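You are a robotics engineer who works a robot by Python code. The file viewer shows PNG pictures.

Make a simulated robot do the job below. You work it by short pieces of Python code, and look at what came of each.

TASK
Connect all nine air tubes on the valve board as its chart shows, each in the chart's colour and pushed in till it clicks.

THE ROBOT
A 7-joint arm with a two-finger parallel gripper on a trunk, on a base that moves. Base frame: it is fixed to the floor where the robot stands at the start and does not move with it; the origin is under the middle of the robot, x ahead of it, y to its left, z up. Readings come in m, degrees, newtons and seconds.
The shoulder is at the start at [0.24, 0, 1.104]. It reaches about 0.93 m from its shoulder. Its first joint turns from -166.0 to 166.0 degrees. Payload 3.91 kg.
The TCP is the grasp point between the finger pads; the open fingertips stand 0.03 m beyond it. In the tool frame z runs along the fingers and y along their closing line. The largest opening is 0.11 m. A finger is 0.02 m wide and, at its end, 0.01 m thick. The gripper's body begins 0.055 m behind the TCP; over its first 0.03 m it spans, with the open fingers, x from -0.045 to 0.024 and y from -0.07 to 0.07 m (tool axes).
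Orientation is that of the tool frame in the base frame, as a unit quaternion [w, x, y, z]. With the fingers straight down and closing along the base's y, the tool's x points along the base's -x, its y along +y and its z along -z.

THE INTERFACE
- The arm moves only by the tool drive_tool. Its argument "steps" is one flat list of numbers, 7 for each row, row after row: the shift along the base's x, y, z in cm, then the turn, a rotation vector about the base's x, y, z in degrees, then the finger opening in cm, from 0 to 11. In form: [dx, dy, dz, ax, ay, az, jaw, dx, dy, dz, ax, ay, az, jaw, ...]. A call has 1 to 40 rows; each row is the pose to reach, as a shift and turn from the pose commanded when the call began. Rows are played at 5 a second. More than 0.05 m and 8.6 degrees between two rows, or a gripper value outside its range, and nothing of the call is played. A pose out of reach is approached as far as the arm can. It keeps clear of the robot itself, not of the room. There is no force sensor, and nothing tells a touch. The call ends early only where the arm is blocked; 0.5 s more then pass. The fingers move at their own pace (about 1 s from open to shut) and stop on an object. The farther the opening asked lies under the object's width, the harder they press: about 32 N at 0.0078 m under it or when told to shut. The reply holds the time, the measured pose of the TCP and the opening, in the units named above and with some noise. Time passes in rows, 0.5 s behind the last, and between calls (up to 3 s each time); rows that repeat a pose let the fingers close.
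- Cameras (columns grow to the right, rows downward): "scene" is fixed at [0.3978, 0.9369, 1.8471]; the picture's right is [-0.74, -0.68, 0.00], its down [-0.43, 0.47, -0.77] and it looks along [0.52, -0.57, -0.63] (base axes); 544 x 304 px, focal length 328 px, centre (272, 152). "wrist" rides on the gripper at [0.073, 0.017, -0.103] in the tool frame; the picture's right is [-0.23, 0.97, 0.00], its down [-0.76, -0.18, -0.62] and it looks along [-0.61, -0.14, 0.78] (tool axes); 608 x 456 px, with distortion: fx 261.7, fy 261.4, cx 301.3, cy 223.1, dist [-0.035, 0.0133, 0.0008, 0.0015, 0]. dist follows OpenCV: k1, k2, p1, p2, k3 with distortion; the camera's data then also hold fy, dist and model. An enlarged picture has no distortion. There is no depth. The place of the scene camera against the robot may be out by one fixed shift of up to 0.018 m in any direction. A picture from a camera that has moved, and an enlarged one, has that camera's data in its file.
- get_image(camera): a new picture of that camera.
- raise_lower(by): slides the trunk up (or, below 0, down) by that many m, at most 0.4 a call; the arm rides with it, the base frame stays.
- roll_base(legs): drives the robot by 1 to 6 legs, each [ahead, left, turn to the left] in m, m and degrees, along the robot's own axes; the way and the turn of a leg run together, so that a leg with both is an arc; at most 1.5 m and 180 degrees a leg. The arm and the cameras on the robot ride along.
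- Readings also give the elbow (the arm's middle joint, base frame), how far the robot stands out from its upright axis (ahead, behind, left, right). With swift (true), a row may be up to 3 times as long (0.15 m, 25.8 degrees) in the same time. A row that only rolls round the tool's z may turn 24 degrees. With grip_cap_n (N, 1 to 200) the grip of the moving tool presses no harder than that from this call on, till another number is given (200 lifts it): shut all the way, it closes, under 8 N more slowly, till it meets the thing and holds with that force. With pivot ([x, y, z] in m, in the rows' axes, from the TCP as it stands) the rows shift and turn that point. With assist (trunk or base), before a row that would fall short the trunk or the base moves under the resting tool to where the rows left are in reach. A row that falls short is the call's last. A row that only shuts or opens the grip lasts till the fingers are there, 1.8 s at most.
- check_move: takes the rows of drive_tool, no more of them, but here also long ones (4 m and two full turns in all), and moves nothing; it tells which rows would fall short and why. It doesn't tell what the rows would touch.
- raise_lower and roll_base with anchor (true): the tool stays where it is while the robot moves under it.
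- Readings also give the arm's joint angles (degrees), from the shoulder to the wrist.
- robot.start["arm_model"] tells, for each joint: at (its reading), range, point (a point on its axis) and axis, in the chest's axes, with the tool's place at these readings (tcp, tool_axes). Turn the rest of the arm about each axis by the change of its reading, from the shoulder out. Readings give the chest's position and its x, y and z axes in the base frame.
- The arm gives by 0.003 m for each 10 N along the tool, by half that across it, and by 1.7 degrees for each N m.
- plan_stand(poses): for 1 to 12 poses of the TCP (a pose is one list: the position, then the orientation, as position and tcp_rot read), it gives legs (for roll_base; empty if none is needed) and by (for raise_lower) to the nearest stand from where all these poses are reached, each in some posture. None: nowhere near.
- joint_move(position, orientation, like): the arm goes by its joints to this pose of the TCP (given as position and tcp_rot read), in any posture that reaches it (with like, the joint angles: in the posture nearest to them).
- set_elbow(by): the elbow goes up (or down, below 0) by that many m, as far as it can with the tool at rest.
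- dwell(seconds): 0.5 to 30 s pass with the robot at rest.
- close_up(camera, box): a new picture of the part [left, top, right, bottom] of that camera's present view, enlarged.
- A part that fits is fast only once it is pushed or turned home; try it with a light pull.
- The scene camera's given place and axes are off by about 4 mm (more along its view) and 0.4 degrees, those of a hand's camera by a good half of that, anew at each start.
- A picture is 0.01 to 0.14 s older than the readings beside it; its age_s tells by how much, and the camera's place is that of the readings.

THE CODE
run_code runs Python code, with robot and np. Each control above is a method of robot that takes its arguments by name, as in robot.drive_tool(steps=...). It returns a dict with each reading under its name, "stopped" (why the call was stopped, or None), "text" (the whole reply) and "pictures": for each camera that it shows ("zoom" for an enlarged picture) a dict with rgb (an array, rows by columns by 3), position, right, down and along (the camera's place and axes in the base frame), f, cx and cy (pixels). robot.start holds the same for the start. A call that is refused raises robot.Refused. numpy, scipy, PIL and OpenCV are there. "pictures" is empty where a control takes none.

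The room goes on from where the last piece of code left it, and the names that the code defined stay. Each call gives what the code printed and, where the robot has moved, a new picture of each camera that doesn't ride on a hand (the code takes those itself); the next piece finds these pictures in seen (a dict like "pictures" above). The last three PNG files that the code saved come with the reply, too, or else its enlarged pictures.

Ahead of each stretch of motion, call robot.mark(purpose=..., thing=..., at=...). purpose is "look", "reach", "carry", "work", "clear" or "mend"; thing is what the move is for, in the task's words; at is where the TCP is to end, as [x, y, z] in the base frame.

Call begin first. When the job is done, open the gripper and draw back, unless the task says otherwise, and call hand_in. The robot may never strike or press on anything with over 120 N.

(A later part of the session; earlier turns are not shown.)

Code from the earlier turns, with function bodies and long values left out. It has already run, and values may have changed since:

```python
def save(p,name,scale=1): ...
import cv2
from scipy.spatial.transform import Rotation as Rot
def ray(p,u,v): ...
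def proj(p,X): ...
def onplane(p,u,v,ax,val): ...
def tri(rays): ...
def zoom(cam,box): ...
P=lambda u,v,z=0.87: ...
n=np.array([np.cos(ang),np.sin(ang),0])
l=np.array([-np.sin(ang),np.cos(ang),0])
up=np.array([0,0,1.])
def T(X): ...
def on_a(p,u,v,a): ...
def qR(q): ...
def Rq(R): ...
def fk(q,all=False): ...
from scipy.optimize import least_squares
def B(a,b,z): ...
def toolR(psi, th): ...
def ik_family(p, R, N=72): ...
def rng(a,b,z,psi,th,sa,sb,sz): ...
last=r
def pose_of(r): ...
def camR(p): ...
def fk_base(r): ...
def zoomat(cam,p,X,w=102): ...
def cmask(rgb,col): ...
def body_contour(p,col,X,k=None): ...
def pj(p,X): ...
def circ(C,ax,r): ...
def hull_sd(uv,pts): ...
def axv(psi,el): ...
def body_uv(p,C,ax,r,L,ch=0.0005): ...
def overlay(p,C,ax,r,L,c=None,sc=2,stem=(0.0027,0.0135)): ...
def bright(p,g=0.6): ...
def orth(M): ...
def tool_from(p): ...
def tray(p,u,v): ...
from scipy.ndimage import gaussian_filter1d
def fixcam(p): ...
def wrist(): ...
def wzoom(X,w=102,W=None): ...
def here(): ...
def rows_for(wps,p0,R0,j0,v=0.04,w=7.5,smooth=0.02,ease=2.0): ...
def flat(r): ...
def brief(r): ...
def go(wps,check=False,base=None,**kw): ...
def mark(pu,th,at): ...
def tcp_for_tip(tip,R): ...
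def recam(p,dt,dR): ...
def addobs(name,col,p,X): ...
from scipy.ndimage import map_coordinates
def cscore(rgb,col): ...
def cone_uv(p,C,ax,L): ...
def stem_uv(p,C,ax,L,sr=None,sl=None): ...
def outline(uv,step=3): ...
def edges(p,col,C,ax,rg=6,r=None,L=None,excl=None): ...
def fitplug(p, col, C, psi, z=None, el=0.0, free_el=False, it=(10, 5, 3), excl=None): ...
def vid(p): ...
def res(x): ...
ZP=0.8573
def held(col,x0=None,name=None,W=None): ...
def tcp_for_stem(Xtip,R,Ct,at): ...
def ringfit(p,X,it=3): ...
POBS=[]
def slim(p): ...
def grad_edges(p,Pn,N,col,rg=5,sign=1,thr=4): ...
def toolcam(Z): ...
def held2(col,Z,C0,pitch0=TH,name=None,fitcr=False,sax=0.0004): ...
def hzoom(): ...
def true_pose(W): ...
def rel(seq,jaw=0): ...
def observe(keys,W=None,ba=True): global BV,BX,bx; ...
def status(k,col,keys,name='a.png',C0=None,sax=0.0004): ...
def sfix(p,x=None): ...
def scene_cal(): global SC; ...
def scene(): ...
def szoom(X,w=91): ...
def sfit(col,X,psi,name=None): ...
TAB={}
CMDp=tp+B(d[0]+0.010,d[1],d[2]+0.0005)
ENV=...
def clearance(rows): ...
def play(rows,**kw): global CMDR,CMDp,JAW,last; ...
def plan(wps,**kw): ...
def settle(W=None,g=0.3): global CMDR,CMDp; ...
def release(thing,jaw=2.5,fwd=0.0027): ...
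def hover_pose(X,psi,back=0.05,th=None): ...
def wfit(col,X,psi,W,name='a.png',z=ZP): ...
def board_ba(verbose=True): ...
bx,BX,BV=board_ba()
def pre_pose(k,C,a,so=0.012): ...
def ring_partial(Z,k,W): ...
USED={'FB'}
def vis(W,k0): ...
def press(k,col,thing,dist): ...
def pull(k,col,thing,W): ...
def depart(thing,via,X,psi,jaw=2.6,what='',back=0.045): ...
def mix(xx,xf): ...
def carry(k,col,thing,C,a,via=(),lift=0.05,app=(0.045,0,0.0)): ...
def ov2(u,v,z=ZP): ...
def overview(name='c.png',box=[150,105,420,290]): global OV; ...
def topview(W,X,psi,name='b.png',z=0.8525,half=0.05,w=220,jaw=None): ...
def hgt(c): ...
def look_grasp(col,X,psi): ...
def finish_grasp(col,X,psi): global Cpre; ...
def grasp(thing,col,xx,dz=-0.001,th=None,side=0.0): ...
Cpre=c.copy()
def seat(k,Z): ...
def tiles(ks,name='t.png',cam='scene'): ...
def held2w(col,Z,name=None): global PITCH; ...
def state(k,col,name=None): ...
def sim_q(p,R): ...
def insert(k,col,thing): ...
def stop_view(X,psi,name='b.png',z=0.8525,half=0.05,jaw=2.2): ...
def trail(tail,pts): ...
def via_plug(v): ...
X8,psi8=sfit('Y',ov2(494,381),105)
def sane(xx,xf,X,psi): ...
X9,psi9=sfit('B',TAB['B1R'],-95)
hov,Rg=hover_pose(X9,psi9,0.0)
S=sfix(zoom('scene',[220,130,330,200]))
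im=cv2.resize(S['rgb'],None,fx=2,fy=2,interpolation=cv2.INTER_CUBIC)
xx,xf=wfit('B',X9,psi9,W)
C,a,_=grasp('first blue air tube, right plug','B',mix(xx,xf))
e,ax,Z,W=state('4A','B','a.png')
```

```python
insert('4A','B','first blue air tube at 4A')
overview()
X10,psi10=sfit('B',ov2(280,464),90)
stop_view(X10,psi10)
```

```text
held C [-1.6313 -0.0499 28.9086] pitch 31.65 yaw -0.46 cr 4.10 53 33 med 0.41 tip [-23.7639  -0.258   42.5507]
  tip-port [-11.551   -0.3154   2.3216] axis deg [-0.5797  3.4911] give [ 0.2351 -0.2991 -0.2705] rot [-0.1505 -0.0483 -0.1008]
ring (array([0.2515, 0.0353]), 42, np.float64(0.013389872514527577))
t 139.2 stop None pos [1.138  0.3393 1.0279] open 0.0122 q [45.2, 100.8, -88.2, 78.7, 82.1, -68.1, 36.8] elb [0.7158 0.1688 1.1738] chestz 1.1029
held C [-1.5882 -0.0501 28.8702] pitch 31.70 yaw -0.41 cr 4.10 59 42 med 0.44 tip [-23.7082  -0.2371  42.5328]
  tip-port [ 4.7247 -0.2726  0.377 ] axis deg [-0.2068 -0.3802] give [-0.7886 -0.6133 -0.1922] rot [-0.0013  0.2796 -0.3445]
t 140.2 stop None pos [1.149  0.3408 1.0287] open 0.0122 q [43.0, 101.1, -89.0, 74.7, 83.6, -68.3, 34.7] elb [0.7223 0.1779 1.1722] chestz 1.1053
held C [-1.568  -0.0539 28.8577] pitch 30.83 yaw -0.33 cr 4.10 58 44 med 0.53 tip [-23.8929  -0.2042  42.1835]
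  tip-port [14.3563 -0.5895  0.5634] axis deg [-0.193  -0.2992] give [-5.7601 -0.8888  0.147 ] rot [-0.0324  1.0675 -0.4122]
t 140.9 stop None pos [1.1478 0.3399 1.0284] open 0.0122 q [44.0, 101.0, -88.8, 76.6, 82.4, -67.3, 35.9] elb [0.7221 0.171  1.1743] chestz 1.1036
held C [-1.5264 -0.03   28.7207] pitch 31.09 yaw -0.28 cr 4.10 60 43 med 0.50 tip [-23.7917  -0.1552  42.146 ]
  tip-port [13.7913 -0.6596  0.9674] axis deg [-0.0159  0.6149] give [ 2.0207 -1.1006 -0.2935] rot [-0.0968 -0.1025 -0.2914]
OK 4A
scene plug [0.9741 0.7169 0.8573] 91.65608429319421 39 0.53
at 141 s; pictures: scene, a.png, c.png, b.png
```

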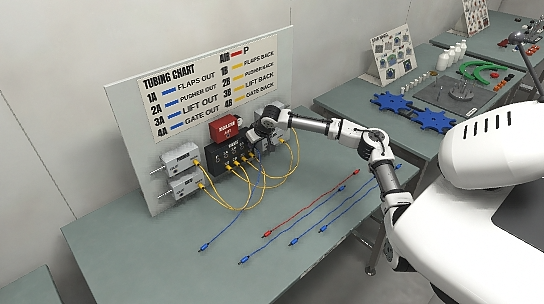

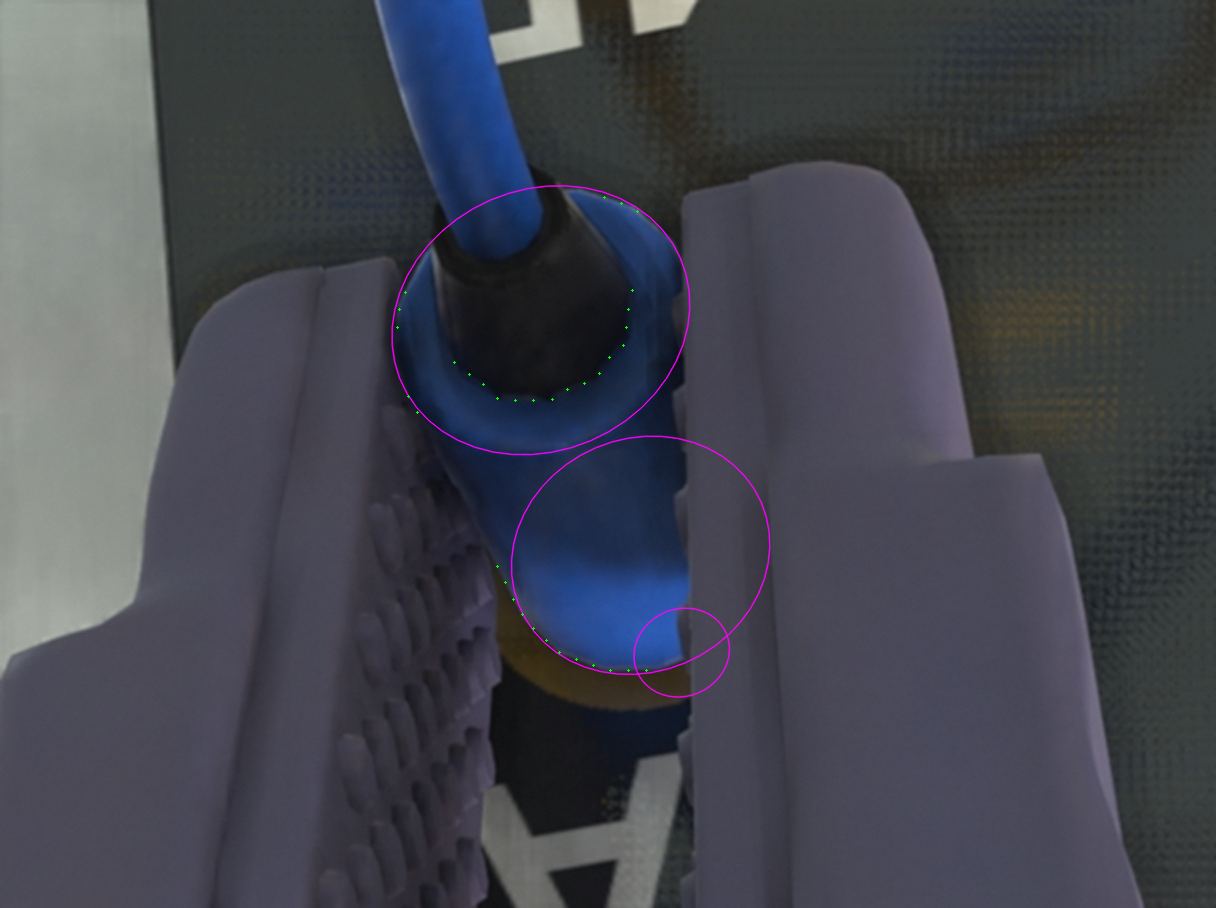

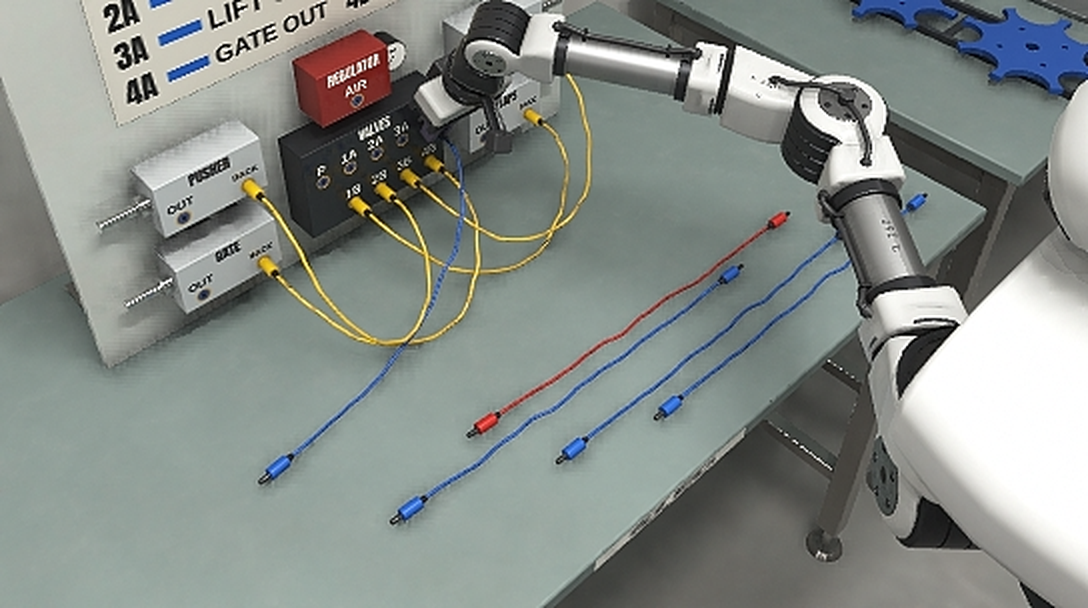

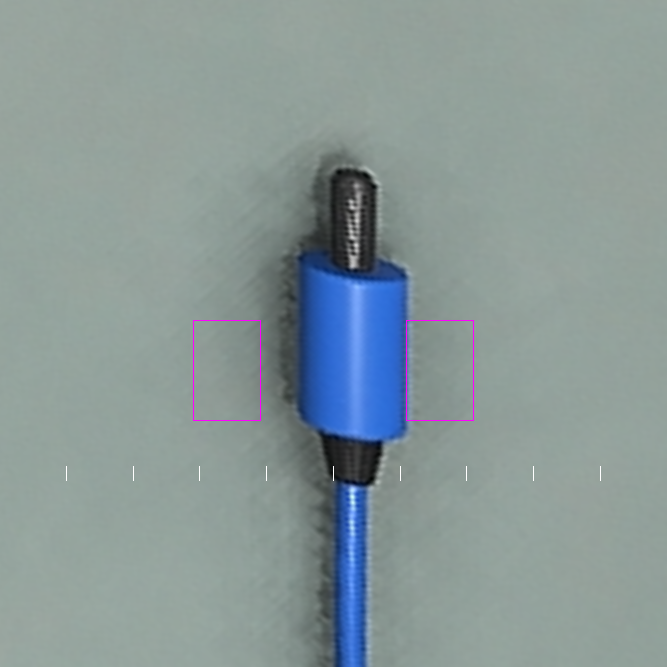

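```python
W=depart('first blue air tube in 4A',[(0.99,0.50,1.06,42)],X10,psi10,jaw=2.6,what='first blue air tube, other plug',back=0.04)
xx,xf=wfit('B',X10,psi10,W)
assert sane(xx,xf,X10,psi10)
PITCH=35
C,a,_=grasp('first blue air tube, other plug','B',mix(xx,xf))
W=carry('GO','B','first blue air tube',C,a,via=[via_plug((1.02,0.70,0.935,35))],lift=0.045,app=(0.045,0.003,0.0))
e,ax,Z,W=state('GO','B','a.png');overview()
```

```text
t 141.7 stop None pos [1.1484 0.3402 1.0268] open 0.0251 q [43.9, 100.8, -88.7, 76.3, 82.5, -67.2, 35.3] elb [0.7202 0.1729 1.1708] chestz 1.1033
18 every row is in reach ('face mm', [6, 16, 30, 46, 62, 79, 96, 114, 128, 135, 135, 130, 127, 125, 124, 123, 116, 114], 'body', 24, 'table', 34)
t 145.8 stop None pos [0.9806 0.6772 0.9153] open 0.0251 q [25.4, 81.5, -83.4, 85.0, 103.4, -68.6, -41.7] elb [0.7804 0.2738 1.0504] chestz 1.1008
err [0.2668 0.4537 0.2451] [ 0.0619 -0.2009 -0.0445]
plug [0.9739 0.7172 0.8573] 91.36 132 0.41 | free [0.9739 0.7179 0.8568] [91.5524  1.0068] 0.36
5 every row is in reach ('face mm', [114, 115, 116, 117, 117], 'body', 113, 'table', 0)
t 147.4 stop None pos [0.9765 0.701  0.8804] open 0.0251 q [22.7, 78.9, -85.8, 83.5, 100.8, -65.3, -41.3] elb [0.778  0.286  1.0394] chestz 1.1042
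err [-0.3947 -0.8736  0.4437] [ 0.0708 -0.1493  0.152 ]
in tool [ 0.07   -0.4924 28.074 ] [-0.9534 -0.482  30.0158] [91.487   0.4804] 0.37 h mm 1.04
t 148.1 stop None pos [0.9765 0.701  0.8804] open 0.0124 q [22.7, 78.9, -85.8, 83.6, 100.8, -65.3, -41.3] elb [0.778  0.286  1.0394] chestz 1.1042
held C [ 0.0881  0.1007 27.9368] pitch 35.16 yaw -0.07 cr 4.10 82 37 med 0.45 tip [-21.1668   0.0675  42.911 ]
19 every row is in reach ('face mm', [117, 117, 119, 123, 121, 121, 121, 123, 125, 128, 125, 113, 102, 91, 80, 67, 48, 33, 28], 'body', 53, 'table', 7)
t 152.4 stop None pos [1.123  0.6741 0.9587] open 0.0124 q [8.3, 96.1, -94.7, 69.9, 65.5, -71.9, 66.8] elb [0.8026 0.3741 1.1395] chestz 1.102
err [0.3241 0.2418 1.6336] [-0.2019  0.1838  0.33  ]
held C [ 0.0841  0.0495 28.1986] pitch 35.26 yaw -0.02 cr 4.12 80 42 med 0.48 tip [-21.1455   0.0409  43.2086]
  tip-port [-11.5888   0.3694   1.7073] axis deg [ 0.3104 -0.261 ] give [0.2269 0.1693 1.1435] rot [-0.153   0.1145  0.231 ]
at 152 s; pictures: scene, b.png, a.png, c.png
```

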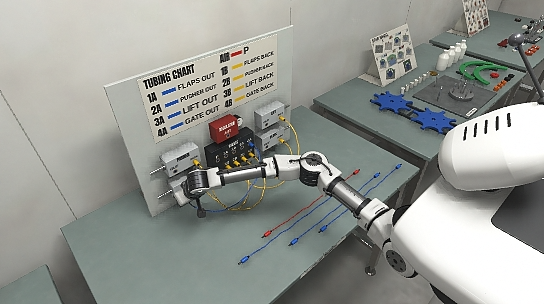

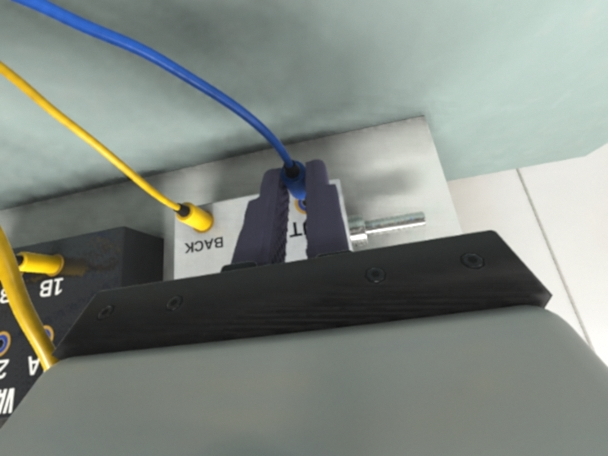

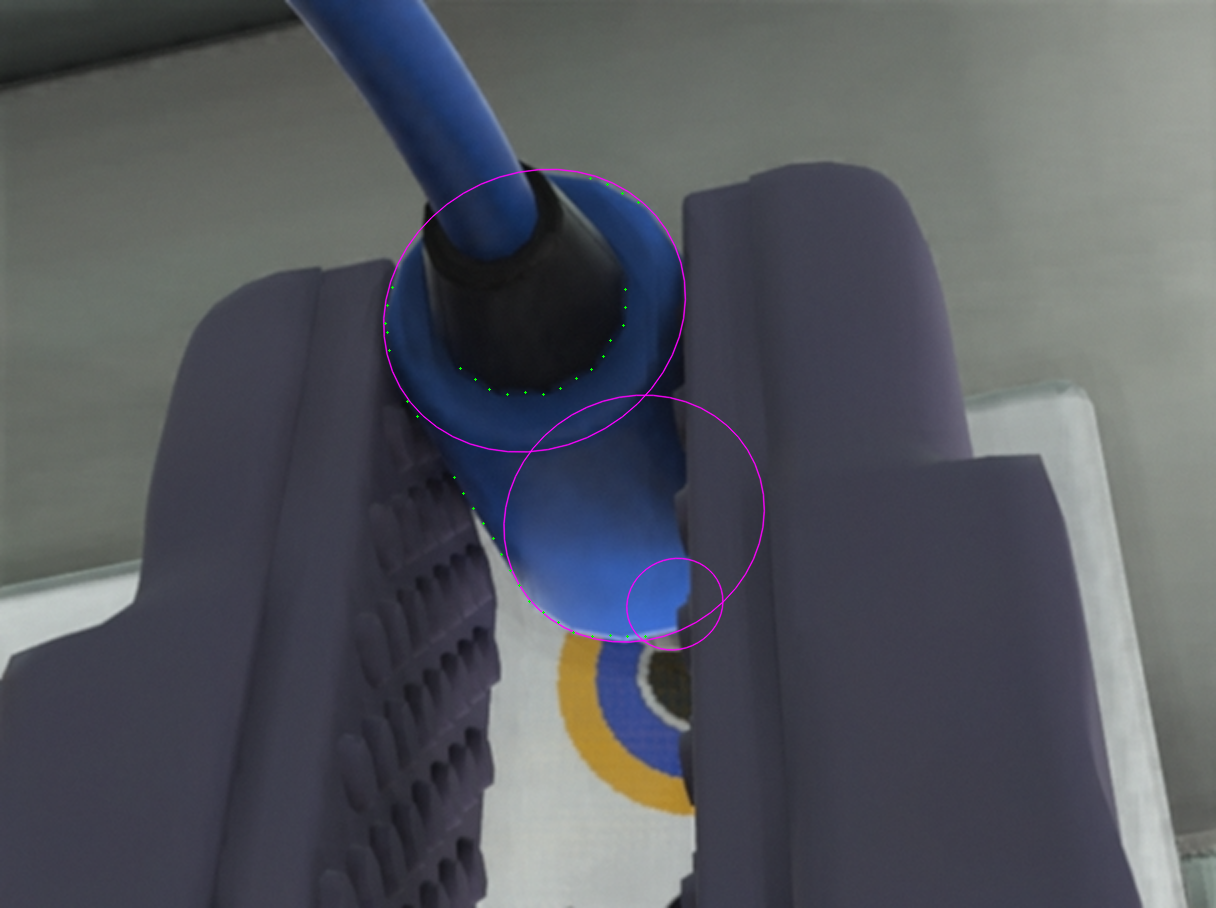

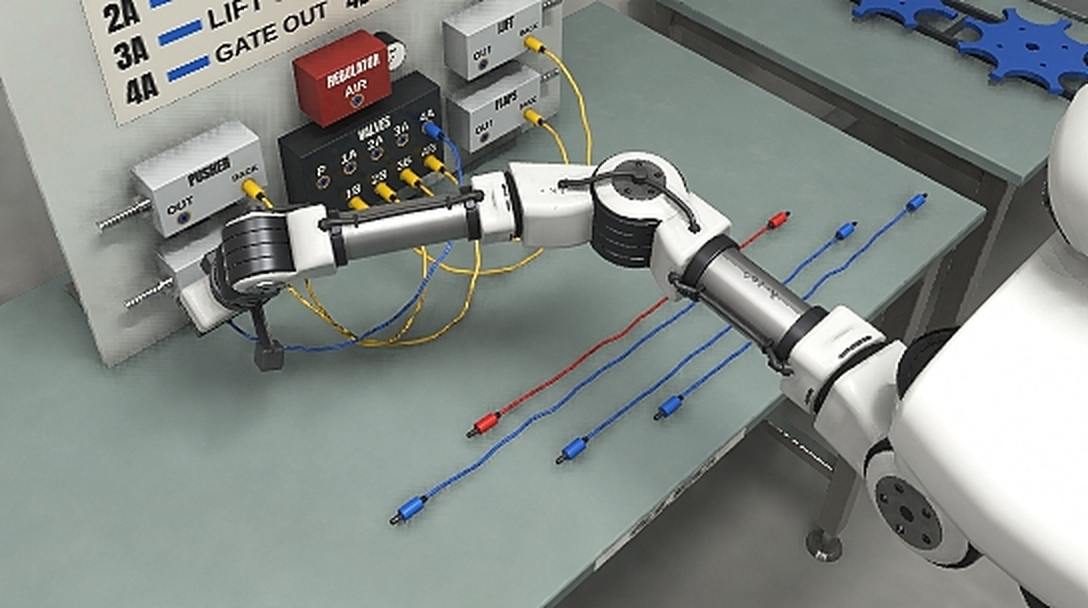

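```python
insert('GO','B','first blue air tube at GATE OUT')
overview()
X11,psi11=sfit('B',TAB['B2R'],-95)
stop_view(X11,psi11)
```

```text
held C [ 0.0946  0.0515 28.1847] pitch 35.31 yaw -0.08 cr 4.12 79 42 med 0.45 tip [-21.1214   0.0132  43.2141]
  tip-port [-11.6054   0.3415   1.689 ] axis deg [ 0.2447 -0.3129] give [0.2269 0.1693 1.1435] rot [-0.153   0.1145  0.231 ]
ring (array([0.4281, 0.4177]), 46, np.float64(0.018472235395181925))
t 153.5 stop None pos [1.1337 0.6754 0.9556] open 0.0124 q [6.5, 96.0, -95.4, 65.1, 67.4, -70.7, 64.0] elb [0.7979 0.3874 1.1344] chestz 1.1009
held C [ 0.1503  0.0739 28.0396] pitch 35.21 yaw 0.00 cr 4.11 84 42 med 0.49 tip [-21.0933   0.0753  43.0299]
  tip-port [-0.8384  0.6051 -0.2964] axis deg [ 0.0865 -1.0848] give [-6.1237  0.4652  0.568 ] rot [ 0.0587  0.9922 -0.0159]
Traceback (most recent call last):
  File "code62", line 2, in <module>
    insert('GO','B','first blue air tube at GATE OUT')
    ~~~~~~^^^^^^^^^^^^^^^^^^^^^^^^^^^^^^^^^^^^^^^^^^^^
  File "code52", line 16, in insert
    if e[0]<0.0025 or np.abs(e[1:]).max()>0.002: raise RuntimeError('did not enter')
                                                 ^^^^^^^^^^^^^^^^^^^^^^^^^^^^^^^^^^^
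RuntimeError: did not enter
at 153 s; pictures: scene, a.png
```

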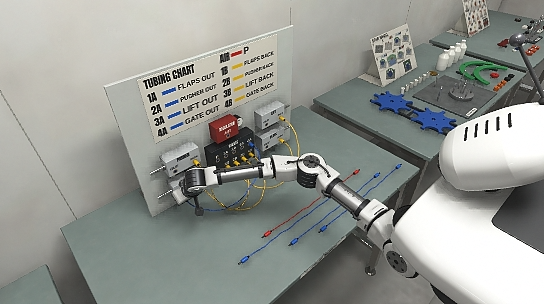

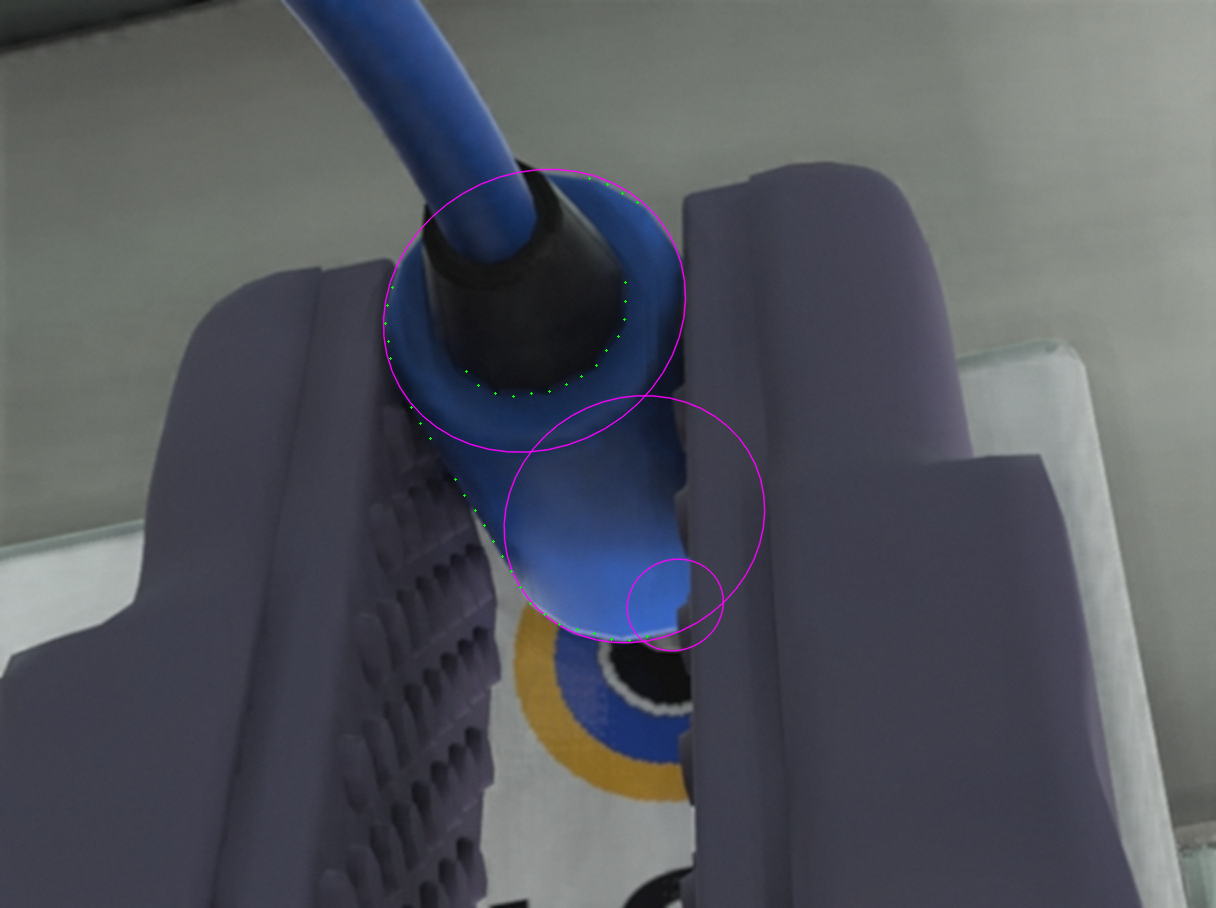

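```python
e,ax,Z,W=state('GO','B');rp=ring_partial(Z,'GO',W);print(rp,T(W['tp']),T(BX['GO']),T(BX['GB']))
print([ (o[0],np.round(T(o[2]['X']),4).tolist()) for o in POBS if o[0] in('GO','GB')])
save(bright(fixcam(zoom('wrist',[280,185,331,223])),0.8),'b.png',2)
save(szoom(BX['GO'],50),'c.png',2)
```

```text
held C [ 0.1241  0.0633 28.1014] pitch 35.12 yaw -0.00 cr 4.11 84 43 med 0.47 tip [-21.1418   0.0613  43.0599]
  tip-port [-0.7813  0.5912 -0.294 ] axis deg [ 0.0792 -0.9992] give [-6.1237  0.4652  0.568 ] rot [ 0.0587  0.9922 -0.0159]
(array([0.0333, 0.813 ]), 55, np.float64(0.03623109575318778)) [1.134  0.6753 0.9576] [1.1764 0.6748 0.9341] [1.1764 0.5946 0.934 ]
[('GB', [1.1764, 0.594, 0.9342]), ('GB', [1.1762, 0.5939, 0.9343]), ('GB', [1.1763, 0.5955, 0.9344]), ('GB', [1.1763, 0.5935, 0.9356]), ('GB', [1.1763, 0.5943, 0.934]), ('GO', [1.1763, 0.6737, 0.9346]), ('GO', [1.1763, 0.6737, 0.9346]), ('GO', [1.1763, 0.6749, 0.9356]), ('GO', [1.1763, 0.6746, 0.9337]), ('GO', [1.1762, 0.6747, 0.9361])]
at 153 s; pictures: b.png, c.png
```

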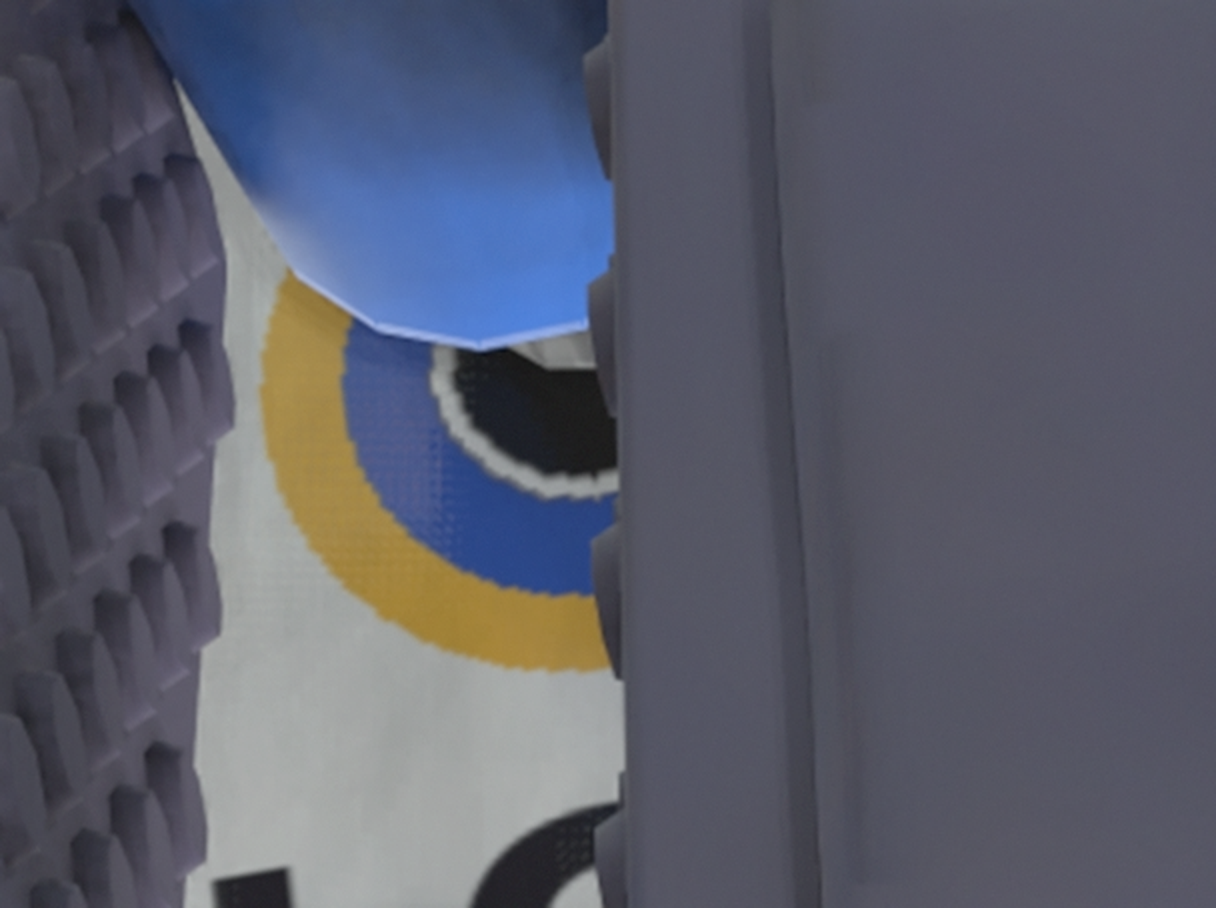

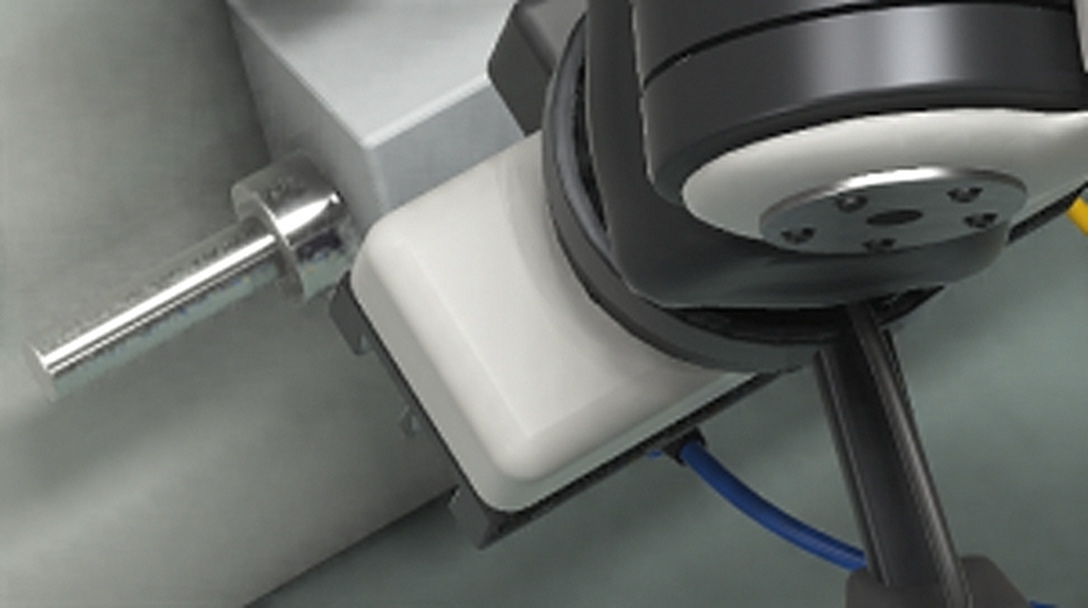

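```python
BIAS=B(0,0.0,0.0007)
def aim(k,col):
    e,ax,Z,W=state(k,col);rp=ring_partial(Z,k,W);print('ring',rp)
    d=T(BIAS)-e
    if rp is None or rp[1]<25 or rp[2]>0.06 or np.abs(rp[0]).max()>1.8: raise RuntimeError('ring off')
    d[1:]+=rp[0]/1000;print('  correction',d*1000)
    if np.abs(d[1:]).max()>0.007 or np.abs(ax[1:]).max()>0.2 or d[0]<0.001: raise RuntimeError('not lined up')
    return d,e,ax,W
def insert(k,col,thing):
    d,e,ax,W=aim(k,col)
    rv=np.cross(B(*ax),n);arm=BX[k]+B(*e)-true_pose(W)[0]
    if np.degrees(np.linalg.norm(rv))<1.5: rv=rv*0
    def row(f,da):
        Rr=Rot.from_rotvec(rv*f);return list((B(da,d[1]*f,d[2]*f)+arm-Rr.apply(arm))*100)+list(np.degrees(rv*f))+[0]
    mark('work','push '+thing+' in till it clicks',CMDp+B(d[0]+0.013,d[1],d[2]))
    if d[0]>0.006 and (np.any(rv) or np.linalg.norm(d[1:])>0.0007):
        play([row(0.6,(d[0]-0.003)*0.5),row(1,d[0]-0.003)])
        d,e,ax,W=aim(k,col);rv=rv*0
    rows=([row(1,d[0]*0.4),row(1,d[0]-0.002)] if d[0]>0.006 else [row(1,max(d[0]-0.0015,0))])+[row(1,d[0]+0.002),row(1,d[0]+0.0055)]
    play(rows)
    e,ax2,Z,W=state(k,col,'a.png')
    if e[0]<0.002 or np.abs(e[1:]).max()>0.0025: raise RuntimeError('did not enter')
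    press(k,col,thing,0.0155)
mark('mend','first blue air tube at GATE OUT',CMDp-0.0085*n)
play(rel([(-0.005,0,0),(-0.0085,-0.0004,0.0012)]))
insert('GO','B','first blue air tube at GATE OUT')
overview()
X11,psi11=sfit('B',TAB['B2R'],-95)
stop_view(X11,psi11)
```

```text
t 154.3 stop None pos [1.1321 0.675  0.9572] open 0.0124 q [7.5, 96.1, -95.4, 67.3, 66.2, -70.5, 65.5] elb [0.8011 0.381  1.1366] chestz 1.1011
held C [ 0.1469  0.0833 28.0402] pitch 35.20 yaw 0.02 cr 4.12 86 42 med 0.49 tip [-21.1001   0.0906  43.0257]
  tip-port [-1.8879  0.7083 -0.9805] axis deg [ 0.2865 -0.0897] give [ 0.923   0.7526 -2.0403] rot [0.2172 0.0107 0.1713]
ring None
Traceback (most recent call last):
  File "code64", line 27, in <module>
    insert('GO','B','first blue air tube at GATE OUT')
    ~~~~~~^^^^^^^^^^^^^^^^^^^^^^^^^^^^^^^^^^^^^^^^^^^^
  File "code64", line 11, in insert
    d,e,ax,W=aim(k,col)
             ~~~^^^^^^^
  File "code64", line 6, in aim
    if rp is None or rp[1]<25 or rp[2]>0.06 or np.abs(rp[0]).max()>1.8: raise RuntimeError('ring off')
                                                                        ^^^^^^^^^^^^^^^^^^^^^^^^^^^^^^
RuntimeError: ring off
at 154 s; pictures: scene, 575_zoom.png
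```

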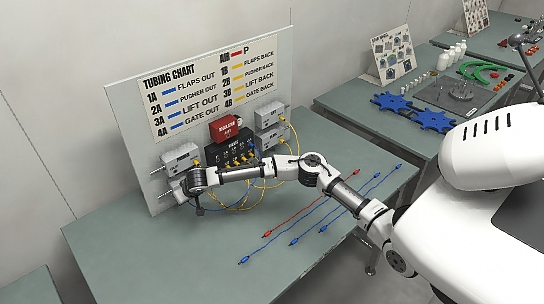

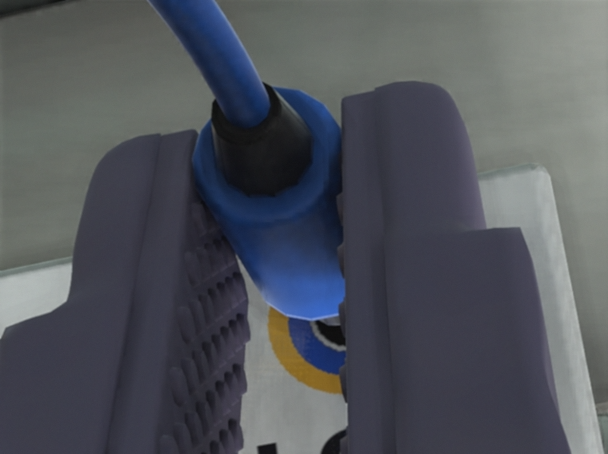

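```python
def ring_partial(Z,k,W):
    q=dict(Z);q['tp'],q['tR']=true_pose(W);q=recam(q,bx[:3],Rot.from_rotvec(bx[3:6]).as_matrix())
    img=cv2.GaussianBlur(Z['rgb'].astype(float),(0,0),0.8);S=(img[...,0]-img[...,2])/(img.sum(2)+30)
    th=np.linspace(0,2*np.pi,180,endpoint=False);U=np.outer(np.cos(th),l)+np.outer(np.sin(th),up)
    smp=lambda Q:map_coordinates(S,(pj(q,Q)-0.5).T[::-1],order=1)
    best=(-1,None)
    for db in np.arange(-0.004,0.0041,0.0003):
        for dz in np.arange(-0.004,0.0041,0.0003):
            X=BX[k]+db*l+dz*up;sc=np.sum((smp(X+0.0061*U)<-0.15)&(smp(X+0.005*U)<-0.15)&(smp(X+0.0075*U)>0.15)&(smp(X+0.0085*U)>0.15))
            if sc>best[0]: best=(sc,np.array([db,dz]))
    c=best[1];rs=np.arange(0.0052,0.0085,0.00005)
    for it in range(2):
        pts=[];X=BX[k]+c[0]*l+c[1]*up
        for t,u_ in zip(th,U):
            uv=pj(q,X+np.outer(rs,u_))-0.5;v=map_coordinates(S,uv.T[::-1],order=1)
            if v[:8].mean()>-0.17 or v[-8:].mean()<0.17: continue
            dd=map_coordinates(img[...,0]-img[...,2],uv.T[::-1],order=1);lo,hi=dd[:8].mean(),dd[-8:].mean()
            r_=rs[-1]-(np.clip((dd-lo)/(hi-lo),0,1).sum()-0.5)*0.00005;pts.append(c+[r_*np.cos(t),r_*np.sin(t)])
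        if len(pts)<15: return None
        pts=np.array(pts);o=least_squares(lambda y:(np.linalg.norm(pts-y,axis=1)-bx[8])*1000,c,loss='soft_l1',f_scale=0.03,x_scale=0.001);c=o.x
    return c*1000,len(pts),np.median(np.abs(o.fun))
e,ax,Z,W=state('GO','B','a.png');print(ring_partial(Z,'GO',W),T(W['tp']),T(last['position']),T(fk_base(last)[0]),T(CMDp))
```

```text
held C [ 0.0903  0.0633 28.147 ] pitch 35.14 yaw -0.01 cr 4.12 85 43 med 0.48 tip [-21.1708   0.059   43.1124]
  tip-port [-1.78    0.6774 -1.0108] axis deg [ 0.2609 -0.0357] give [ 0.923   0.7526 -2.0403] rot [0.2172 0.0107 0.1713]
(array([ 1.2922, -0.8348]), 47, np.float64(0.029621552153078975)) [1.1325 0.6752 0.9562] [1.1321 0.675  0.9572] [1.1327 0.6731 0.9568] [1.1316 0.6744 0.9582]
at 154 s; pictures: a.png
```

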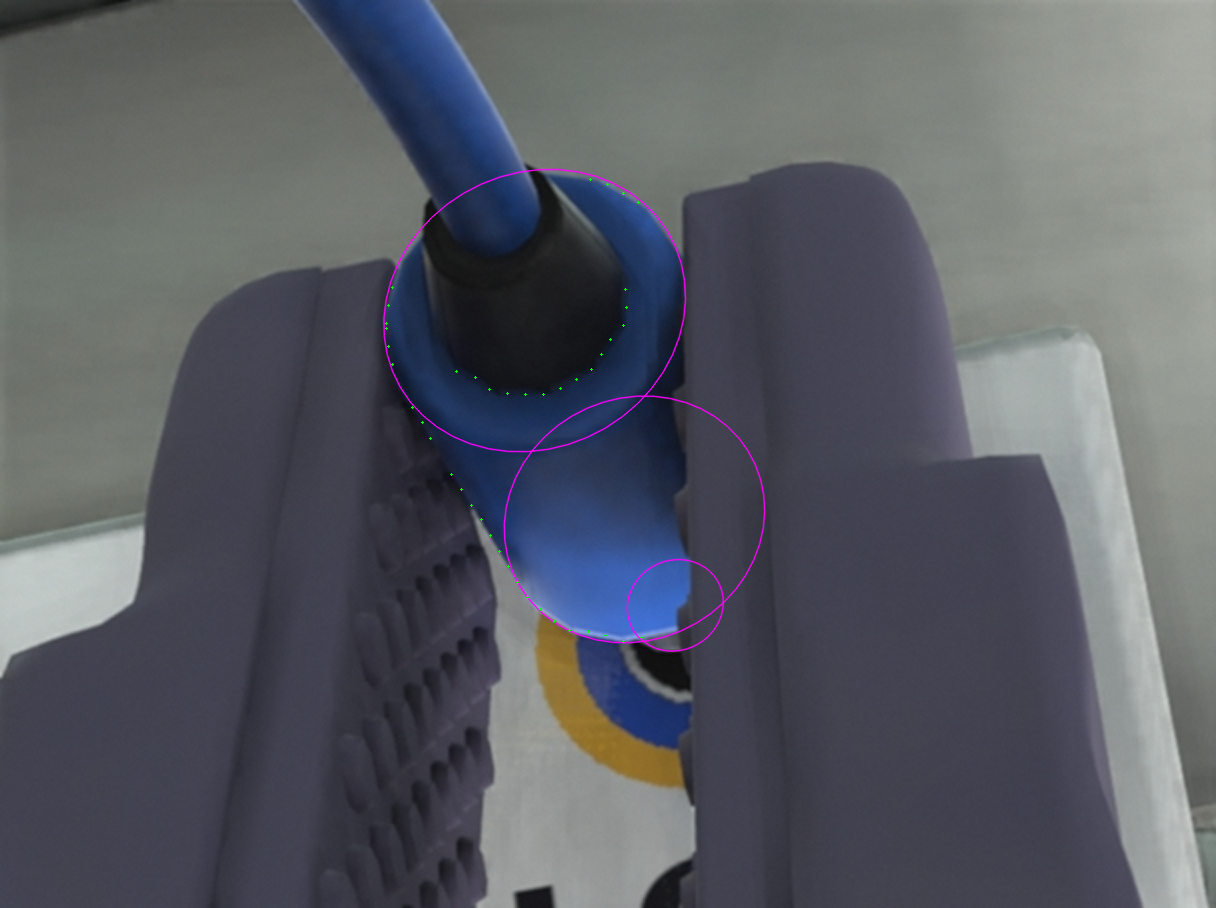

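```python
def aim(k,col):
    e,ax,Z,W=state(k,col);rp=ring_partial(Z,k,W);print('ring',rp)
    d=T(BIAS)-e
    if rp is None or rp[1]<25 or rp[2]>0.06 or np.abs(rp[0]).max()>3: raise RuntimeError('ring off')
    d[1:]+=rp[0]/1000;print('  correction',d*1000)
    if np.abs(d[1:]).max()>0.007 or np.abs(ax[1:]).max()>0.2 or d[0]<0.0005: raise RuntimeError('not lined up')
    return d,e,ax,W
d,e,ax,W=aim('GO','B')
play(rel([(-0.0005,d[1],d[2])]))
insert('GO','B','first blue air tube at GATE OUT')
overview()
X11,psi11=sfit('B',TAB['B2R'],-95)
stop_view(X11,psi11)
```

```text
held C [ 0.1161  0.074  28.1022] pitch 35.10 yaw 0.01 cr 4.11 83 43 med 0.47 tip [-21.155    0.0776  43.0534]
  tip-port [-1.827   0.6956 -0.9716] axis deg [0.2781 0.0027] give [ 0.923   0.7526 -2.0403] rot [0.2172 0.0107 0.1713]
ring (array([ 1.294 , -0.8308]), 47, np.float64(0.03044455607863726))
  correction [1.827  0.5984 0.8407]
t 154.6 stop None pos [1.1318 0.6746 0.9575] open 0.0124 q [7.4, 96.2, -95.3, 67.3, 66.2, -70.6, 65.6] elb [0.8011 0.381  1.1366] chestz 1.1011
held C [ 0.1871  0.1007 27.958 ] pitch 35.23 yaw -0.01 cr 4.11 86 42 med 0.48 tip [-21.0502   0.0947  42.9572]
  tip-port [-2.5222  1.1346  1.0811] axis deg [ 0.3197 -0.0785] give [ 0.85    0.5289 -0.8822] rot [ 0.2226 -0.0374  0.2336]
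ring (array([0.9212, 0.7586]), 51, np.float64(0.02765862215889977))
  correction [ 2.5222 -0.2134  0.3774]
t 155.7 stop None pos [1.1372 0.6756 0.9578] open 0.0124 q [6.6, 95.9, -95.0, 65.1, 66.7, -70.5, 64.0] elb [0.8007 0.3865 1.1344] chestz 1.1011
held C [ 0.1357  0.0488 28.0903] pitch 35.65 yaw -0.11 cr 4.11 83 42 med 0.46 tip [-20.9909  -0.0021  43.2449]
  tip-port [ 2.9666 -0.2744  1.5616] axis deg [ 0.0199 -0.891 ] give [-1.6419 -0.3496 -0.2221] rot [0.0389 0.3541 0.0333]
t 156.6 stop None pos [1.148  0.6749 0.9596] open 0.0124 q [4.7, 95.3, -94.5, 60.5, 67.4, -70.4, 61.0] elb [0.8001 0.4006 1.1332] chestz 1.101
held C [ 0.1911  0.0419 28.0391] pitch 34.09 yaw -0.19 cr 4.11 84 43 med 0.30 tip [-21.3419  -0.0441  42.6105]
  tip-port [11.9041  0.2484  1.4428] axis deg [-0.1096  0.0433] give [-7.8764  0.2971 -0.6019] rot [-0.0677  0.9865 -0.0209]
Traceback (most recent call last):
  File "code66", line 11, in <module>
    insert('GO','B','first blue air tube at GATE OUT')
    ~~~~~~^^^^^^^^^^^^^^^^^^^^^^^^^^^^^^^^^^^^^^^^^^^^
  File "code64", line 24, in insert
    press(k,col,thing,0.0155)
    ~~~~~^^^^^^^^^^^^^^^^^^^^
  File "code34", line 41, in press
    if e[0]<0.0122: raise RuntimeError('not home')
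                    ^^^^^^^^^^^^^^^^^^^^^^^^^^^^^^
RuntimeError: not home
at 157 s; pictures: scene, a.png
```

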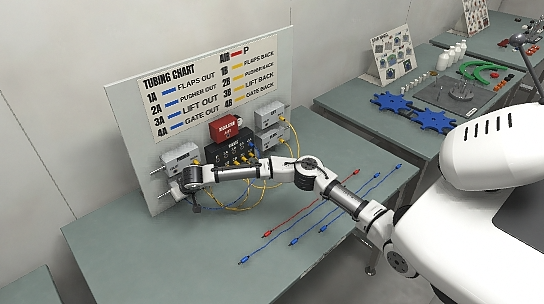

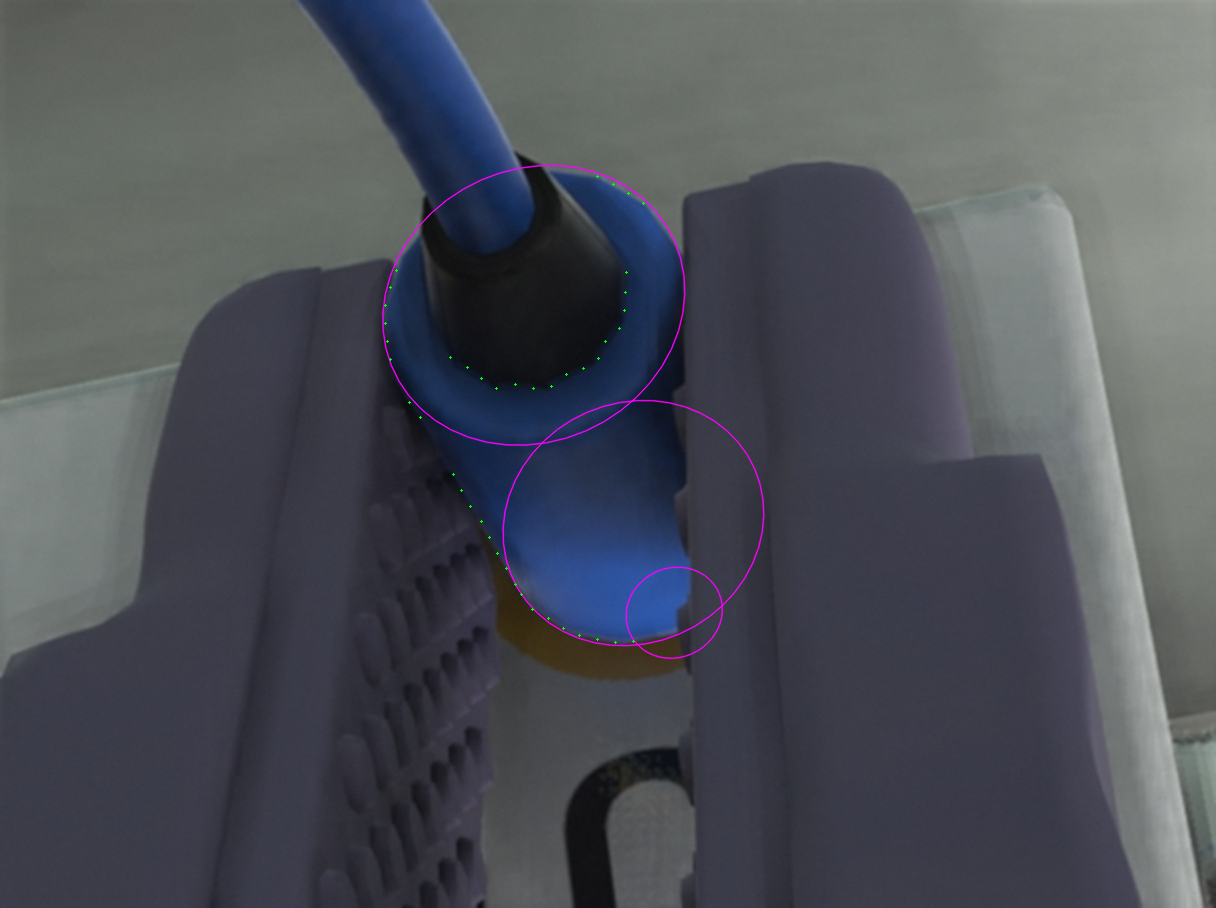

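```python
def gap(col,Z):
    # visible width of the brass ring beyond the plug's front rim, along the ring's top
    C,a,x=held2(col,Z,Cpre,pitch0=PITCH);q=toolcam(Z);img=cv2.GaussianBlur(Z['rgb'].astype(float),(0,0),0.8)
    S=(np.minimum(img[...,0],img[...,1]*1.4)-img[...,2])/(img.sum(2)+20)
    u_=np.cross(a,[0,1,0]);u_*=np.sign(-u_[2]);out=[]
    for t in np.radians(np.arange(-35,11,3)):
        dv=np.cos(t)*u_+np.sin(t)*np.array([0,1.,0]);gs=np.arange(-0.003,0.009,0.00005)
        uv=pj(q,C+np.outer(0.012+gs,a)+0.00905*dv)-0.5;v=map_coordinates(S,uv.T[::-1],order=1)
        g=-np.gradient(gaussian_filter1d(v,4));out.append(gs[np.argmax(g)])
    return np.median(out)*1000,np.std(out)*1000
def press(k,col,thing,dist):
    play(rel([(dist*f,0,0) for f in (0.35,0.7,1.0)]))
    e,ax2,Z,W=state(k,col,'a.png');g=gap(col,Z);print('  gap',g)
    if e[0]<0.011 or g[0]>GMAX: raise RuntimeError('not home')
    pull(k,col,thing,W,e)
def pull(k,col,thing,W,e):
    give=T(true_pose(W)[0]-CMDp)[0]+(0.0135-e[0]);back=-give+0.003
    mark('work','light pull on '+thing,CMDp+give*n)
    play(rel([(-back*0.55,0,0),(-back,0,0)]))
    e,ax2,Z,W=state(k,col,'a.png');g=gap(col,Z);print('  gap',g)
    if e[0]<0.011 or g[0]>GMAX+0.4: raise RuntimeError('came loose')
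    USED.add(k);print('OK',k)
e,ax,Z,W=state('GO','B');g=gap('B',Z);print(g)
GMAX=g[0]+0.7
assert abs(g[0])<1.0
pull('GO','B','first blue air tube at GATE OUT',W,e)
overview()
X11,psi11=sfit('B',TAB['B2R'],-95)
stop_view(X11,psi11)
```

```text
held C [ 0.173   0.0364 28.0747] pitch 34.09 yaw -0.17 cr 4.12 84 43 med 0.32 tip [-21.3595  -0.0409  42.6469]
  tip-port [11.9391  0.2517  1.4225] axis deg [-0.0904  0.0411] give [-7.8764  0.2971 -0.6019] rot [-0.0677  0.9865 -0.0209]
held C [ 0.1637  0.0337 28.0915] pitch 34.08 yaw -0.17 cr 4.12 84 43 med 0.30 tip [-21.3714  -0.044   42.6598]
(np.float64(-0.9999999999999948), np.float64(0.07680128579652837))
t 157.3 stop None pos [1.1475 0.6746 0.9592] open 0.0124 q [5.7, 95.3, -94.4, 62.7, 66.2, -70.0, 62.5] elb [0.8006 0.3895 1.1323] chestz 1.1011
held C [ 0.1447  0.0649 28.0552] pitch 34.76 yaw -0.18 cr 4.11 87 43 med 0.31 tip [-21.216   -0.0146  42.878 ]
  tip-port [12.8582  0.7653  1.039 ] axis deg [-0.108   0.3326] give [ 1.9573  0.6402 -1.4158] rot [ 0.3118  0.025  -0.0304]
held C [ 0.1379  0.0625 28.069 ] pitch 34.74 yaw -0.16 cr 4.12 88 43 med 0.32 tip [-21.2264  -0.012   42.8866]
  gap (np.float64(-0.9499999999999947), np.float64(0.0922272160210859))
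OK GO
scene plug [0.7502 0.2335 0.8573] -97.76411857494261 4 0.21
at 157 s; pictures: scene, a.png, c.png, b.png
```

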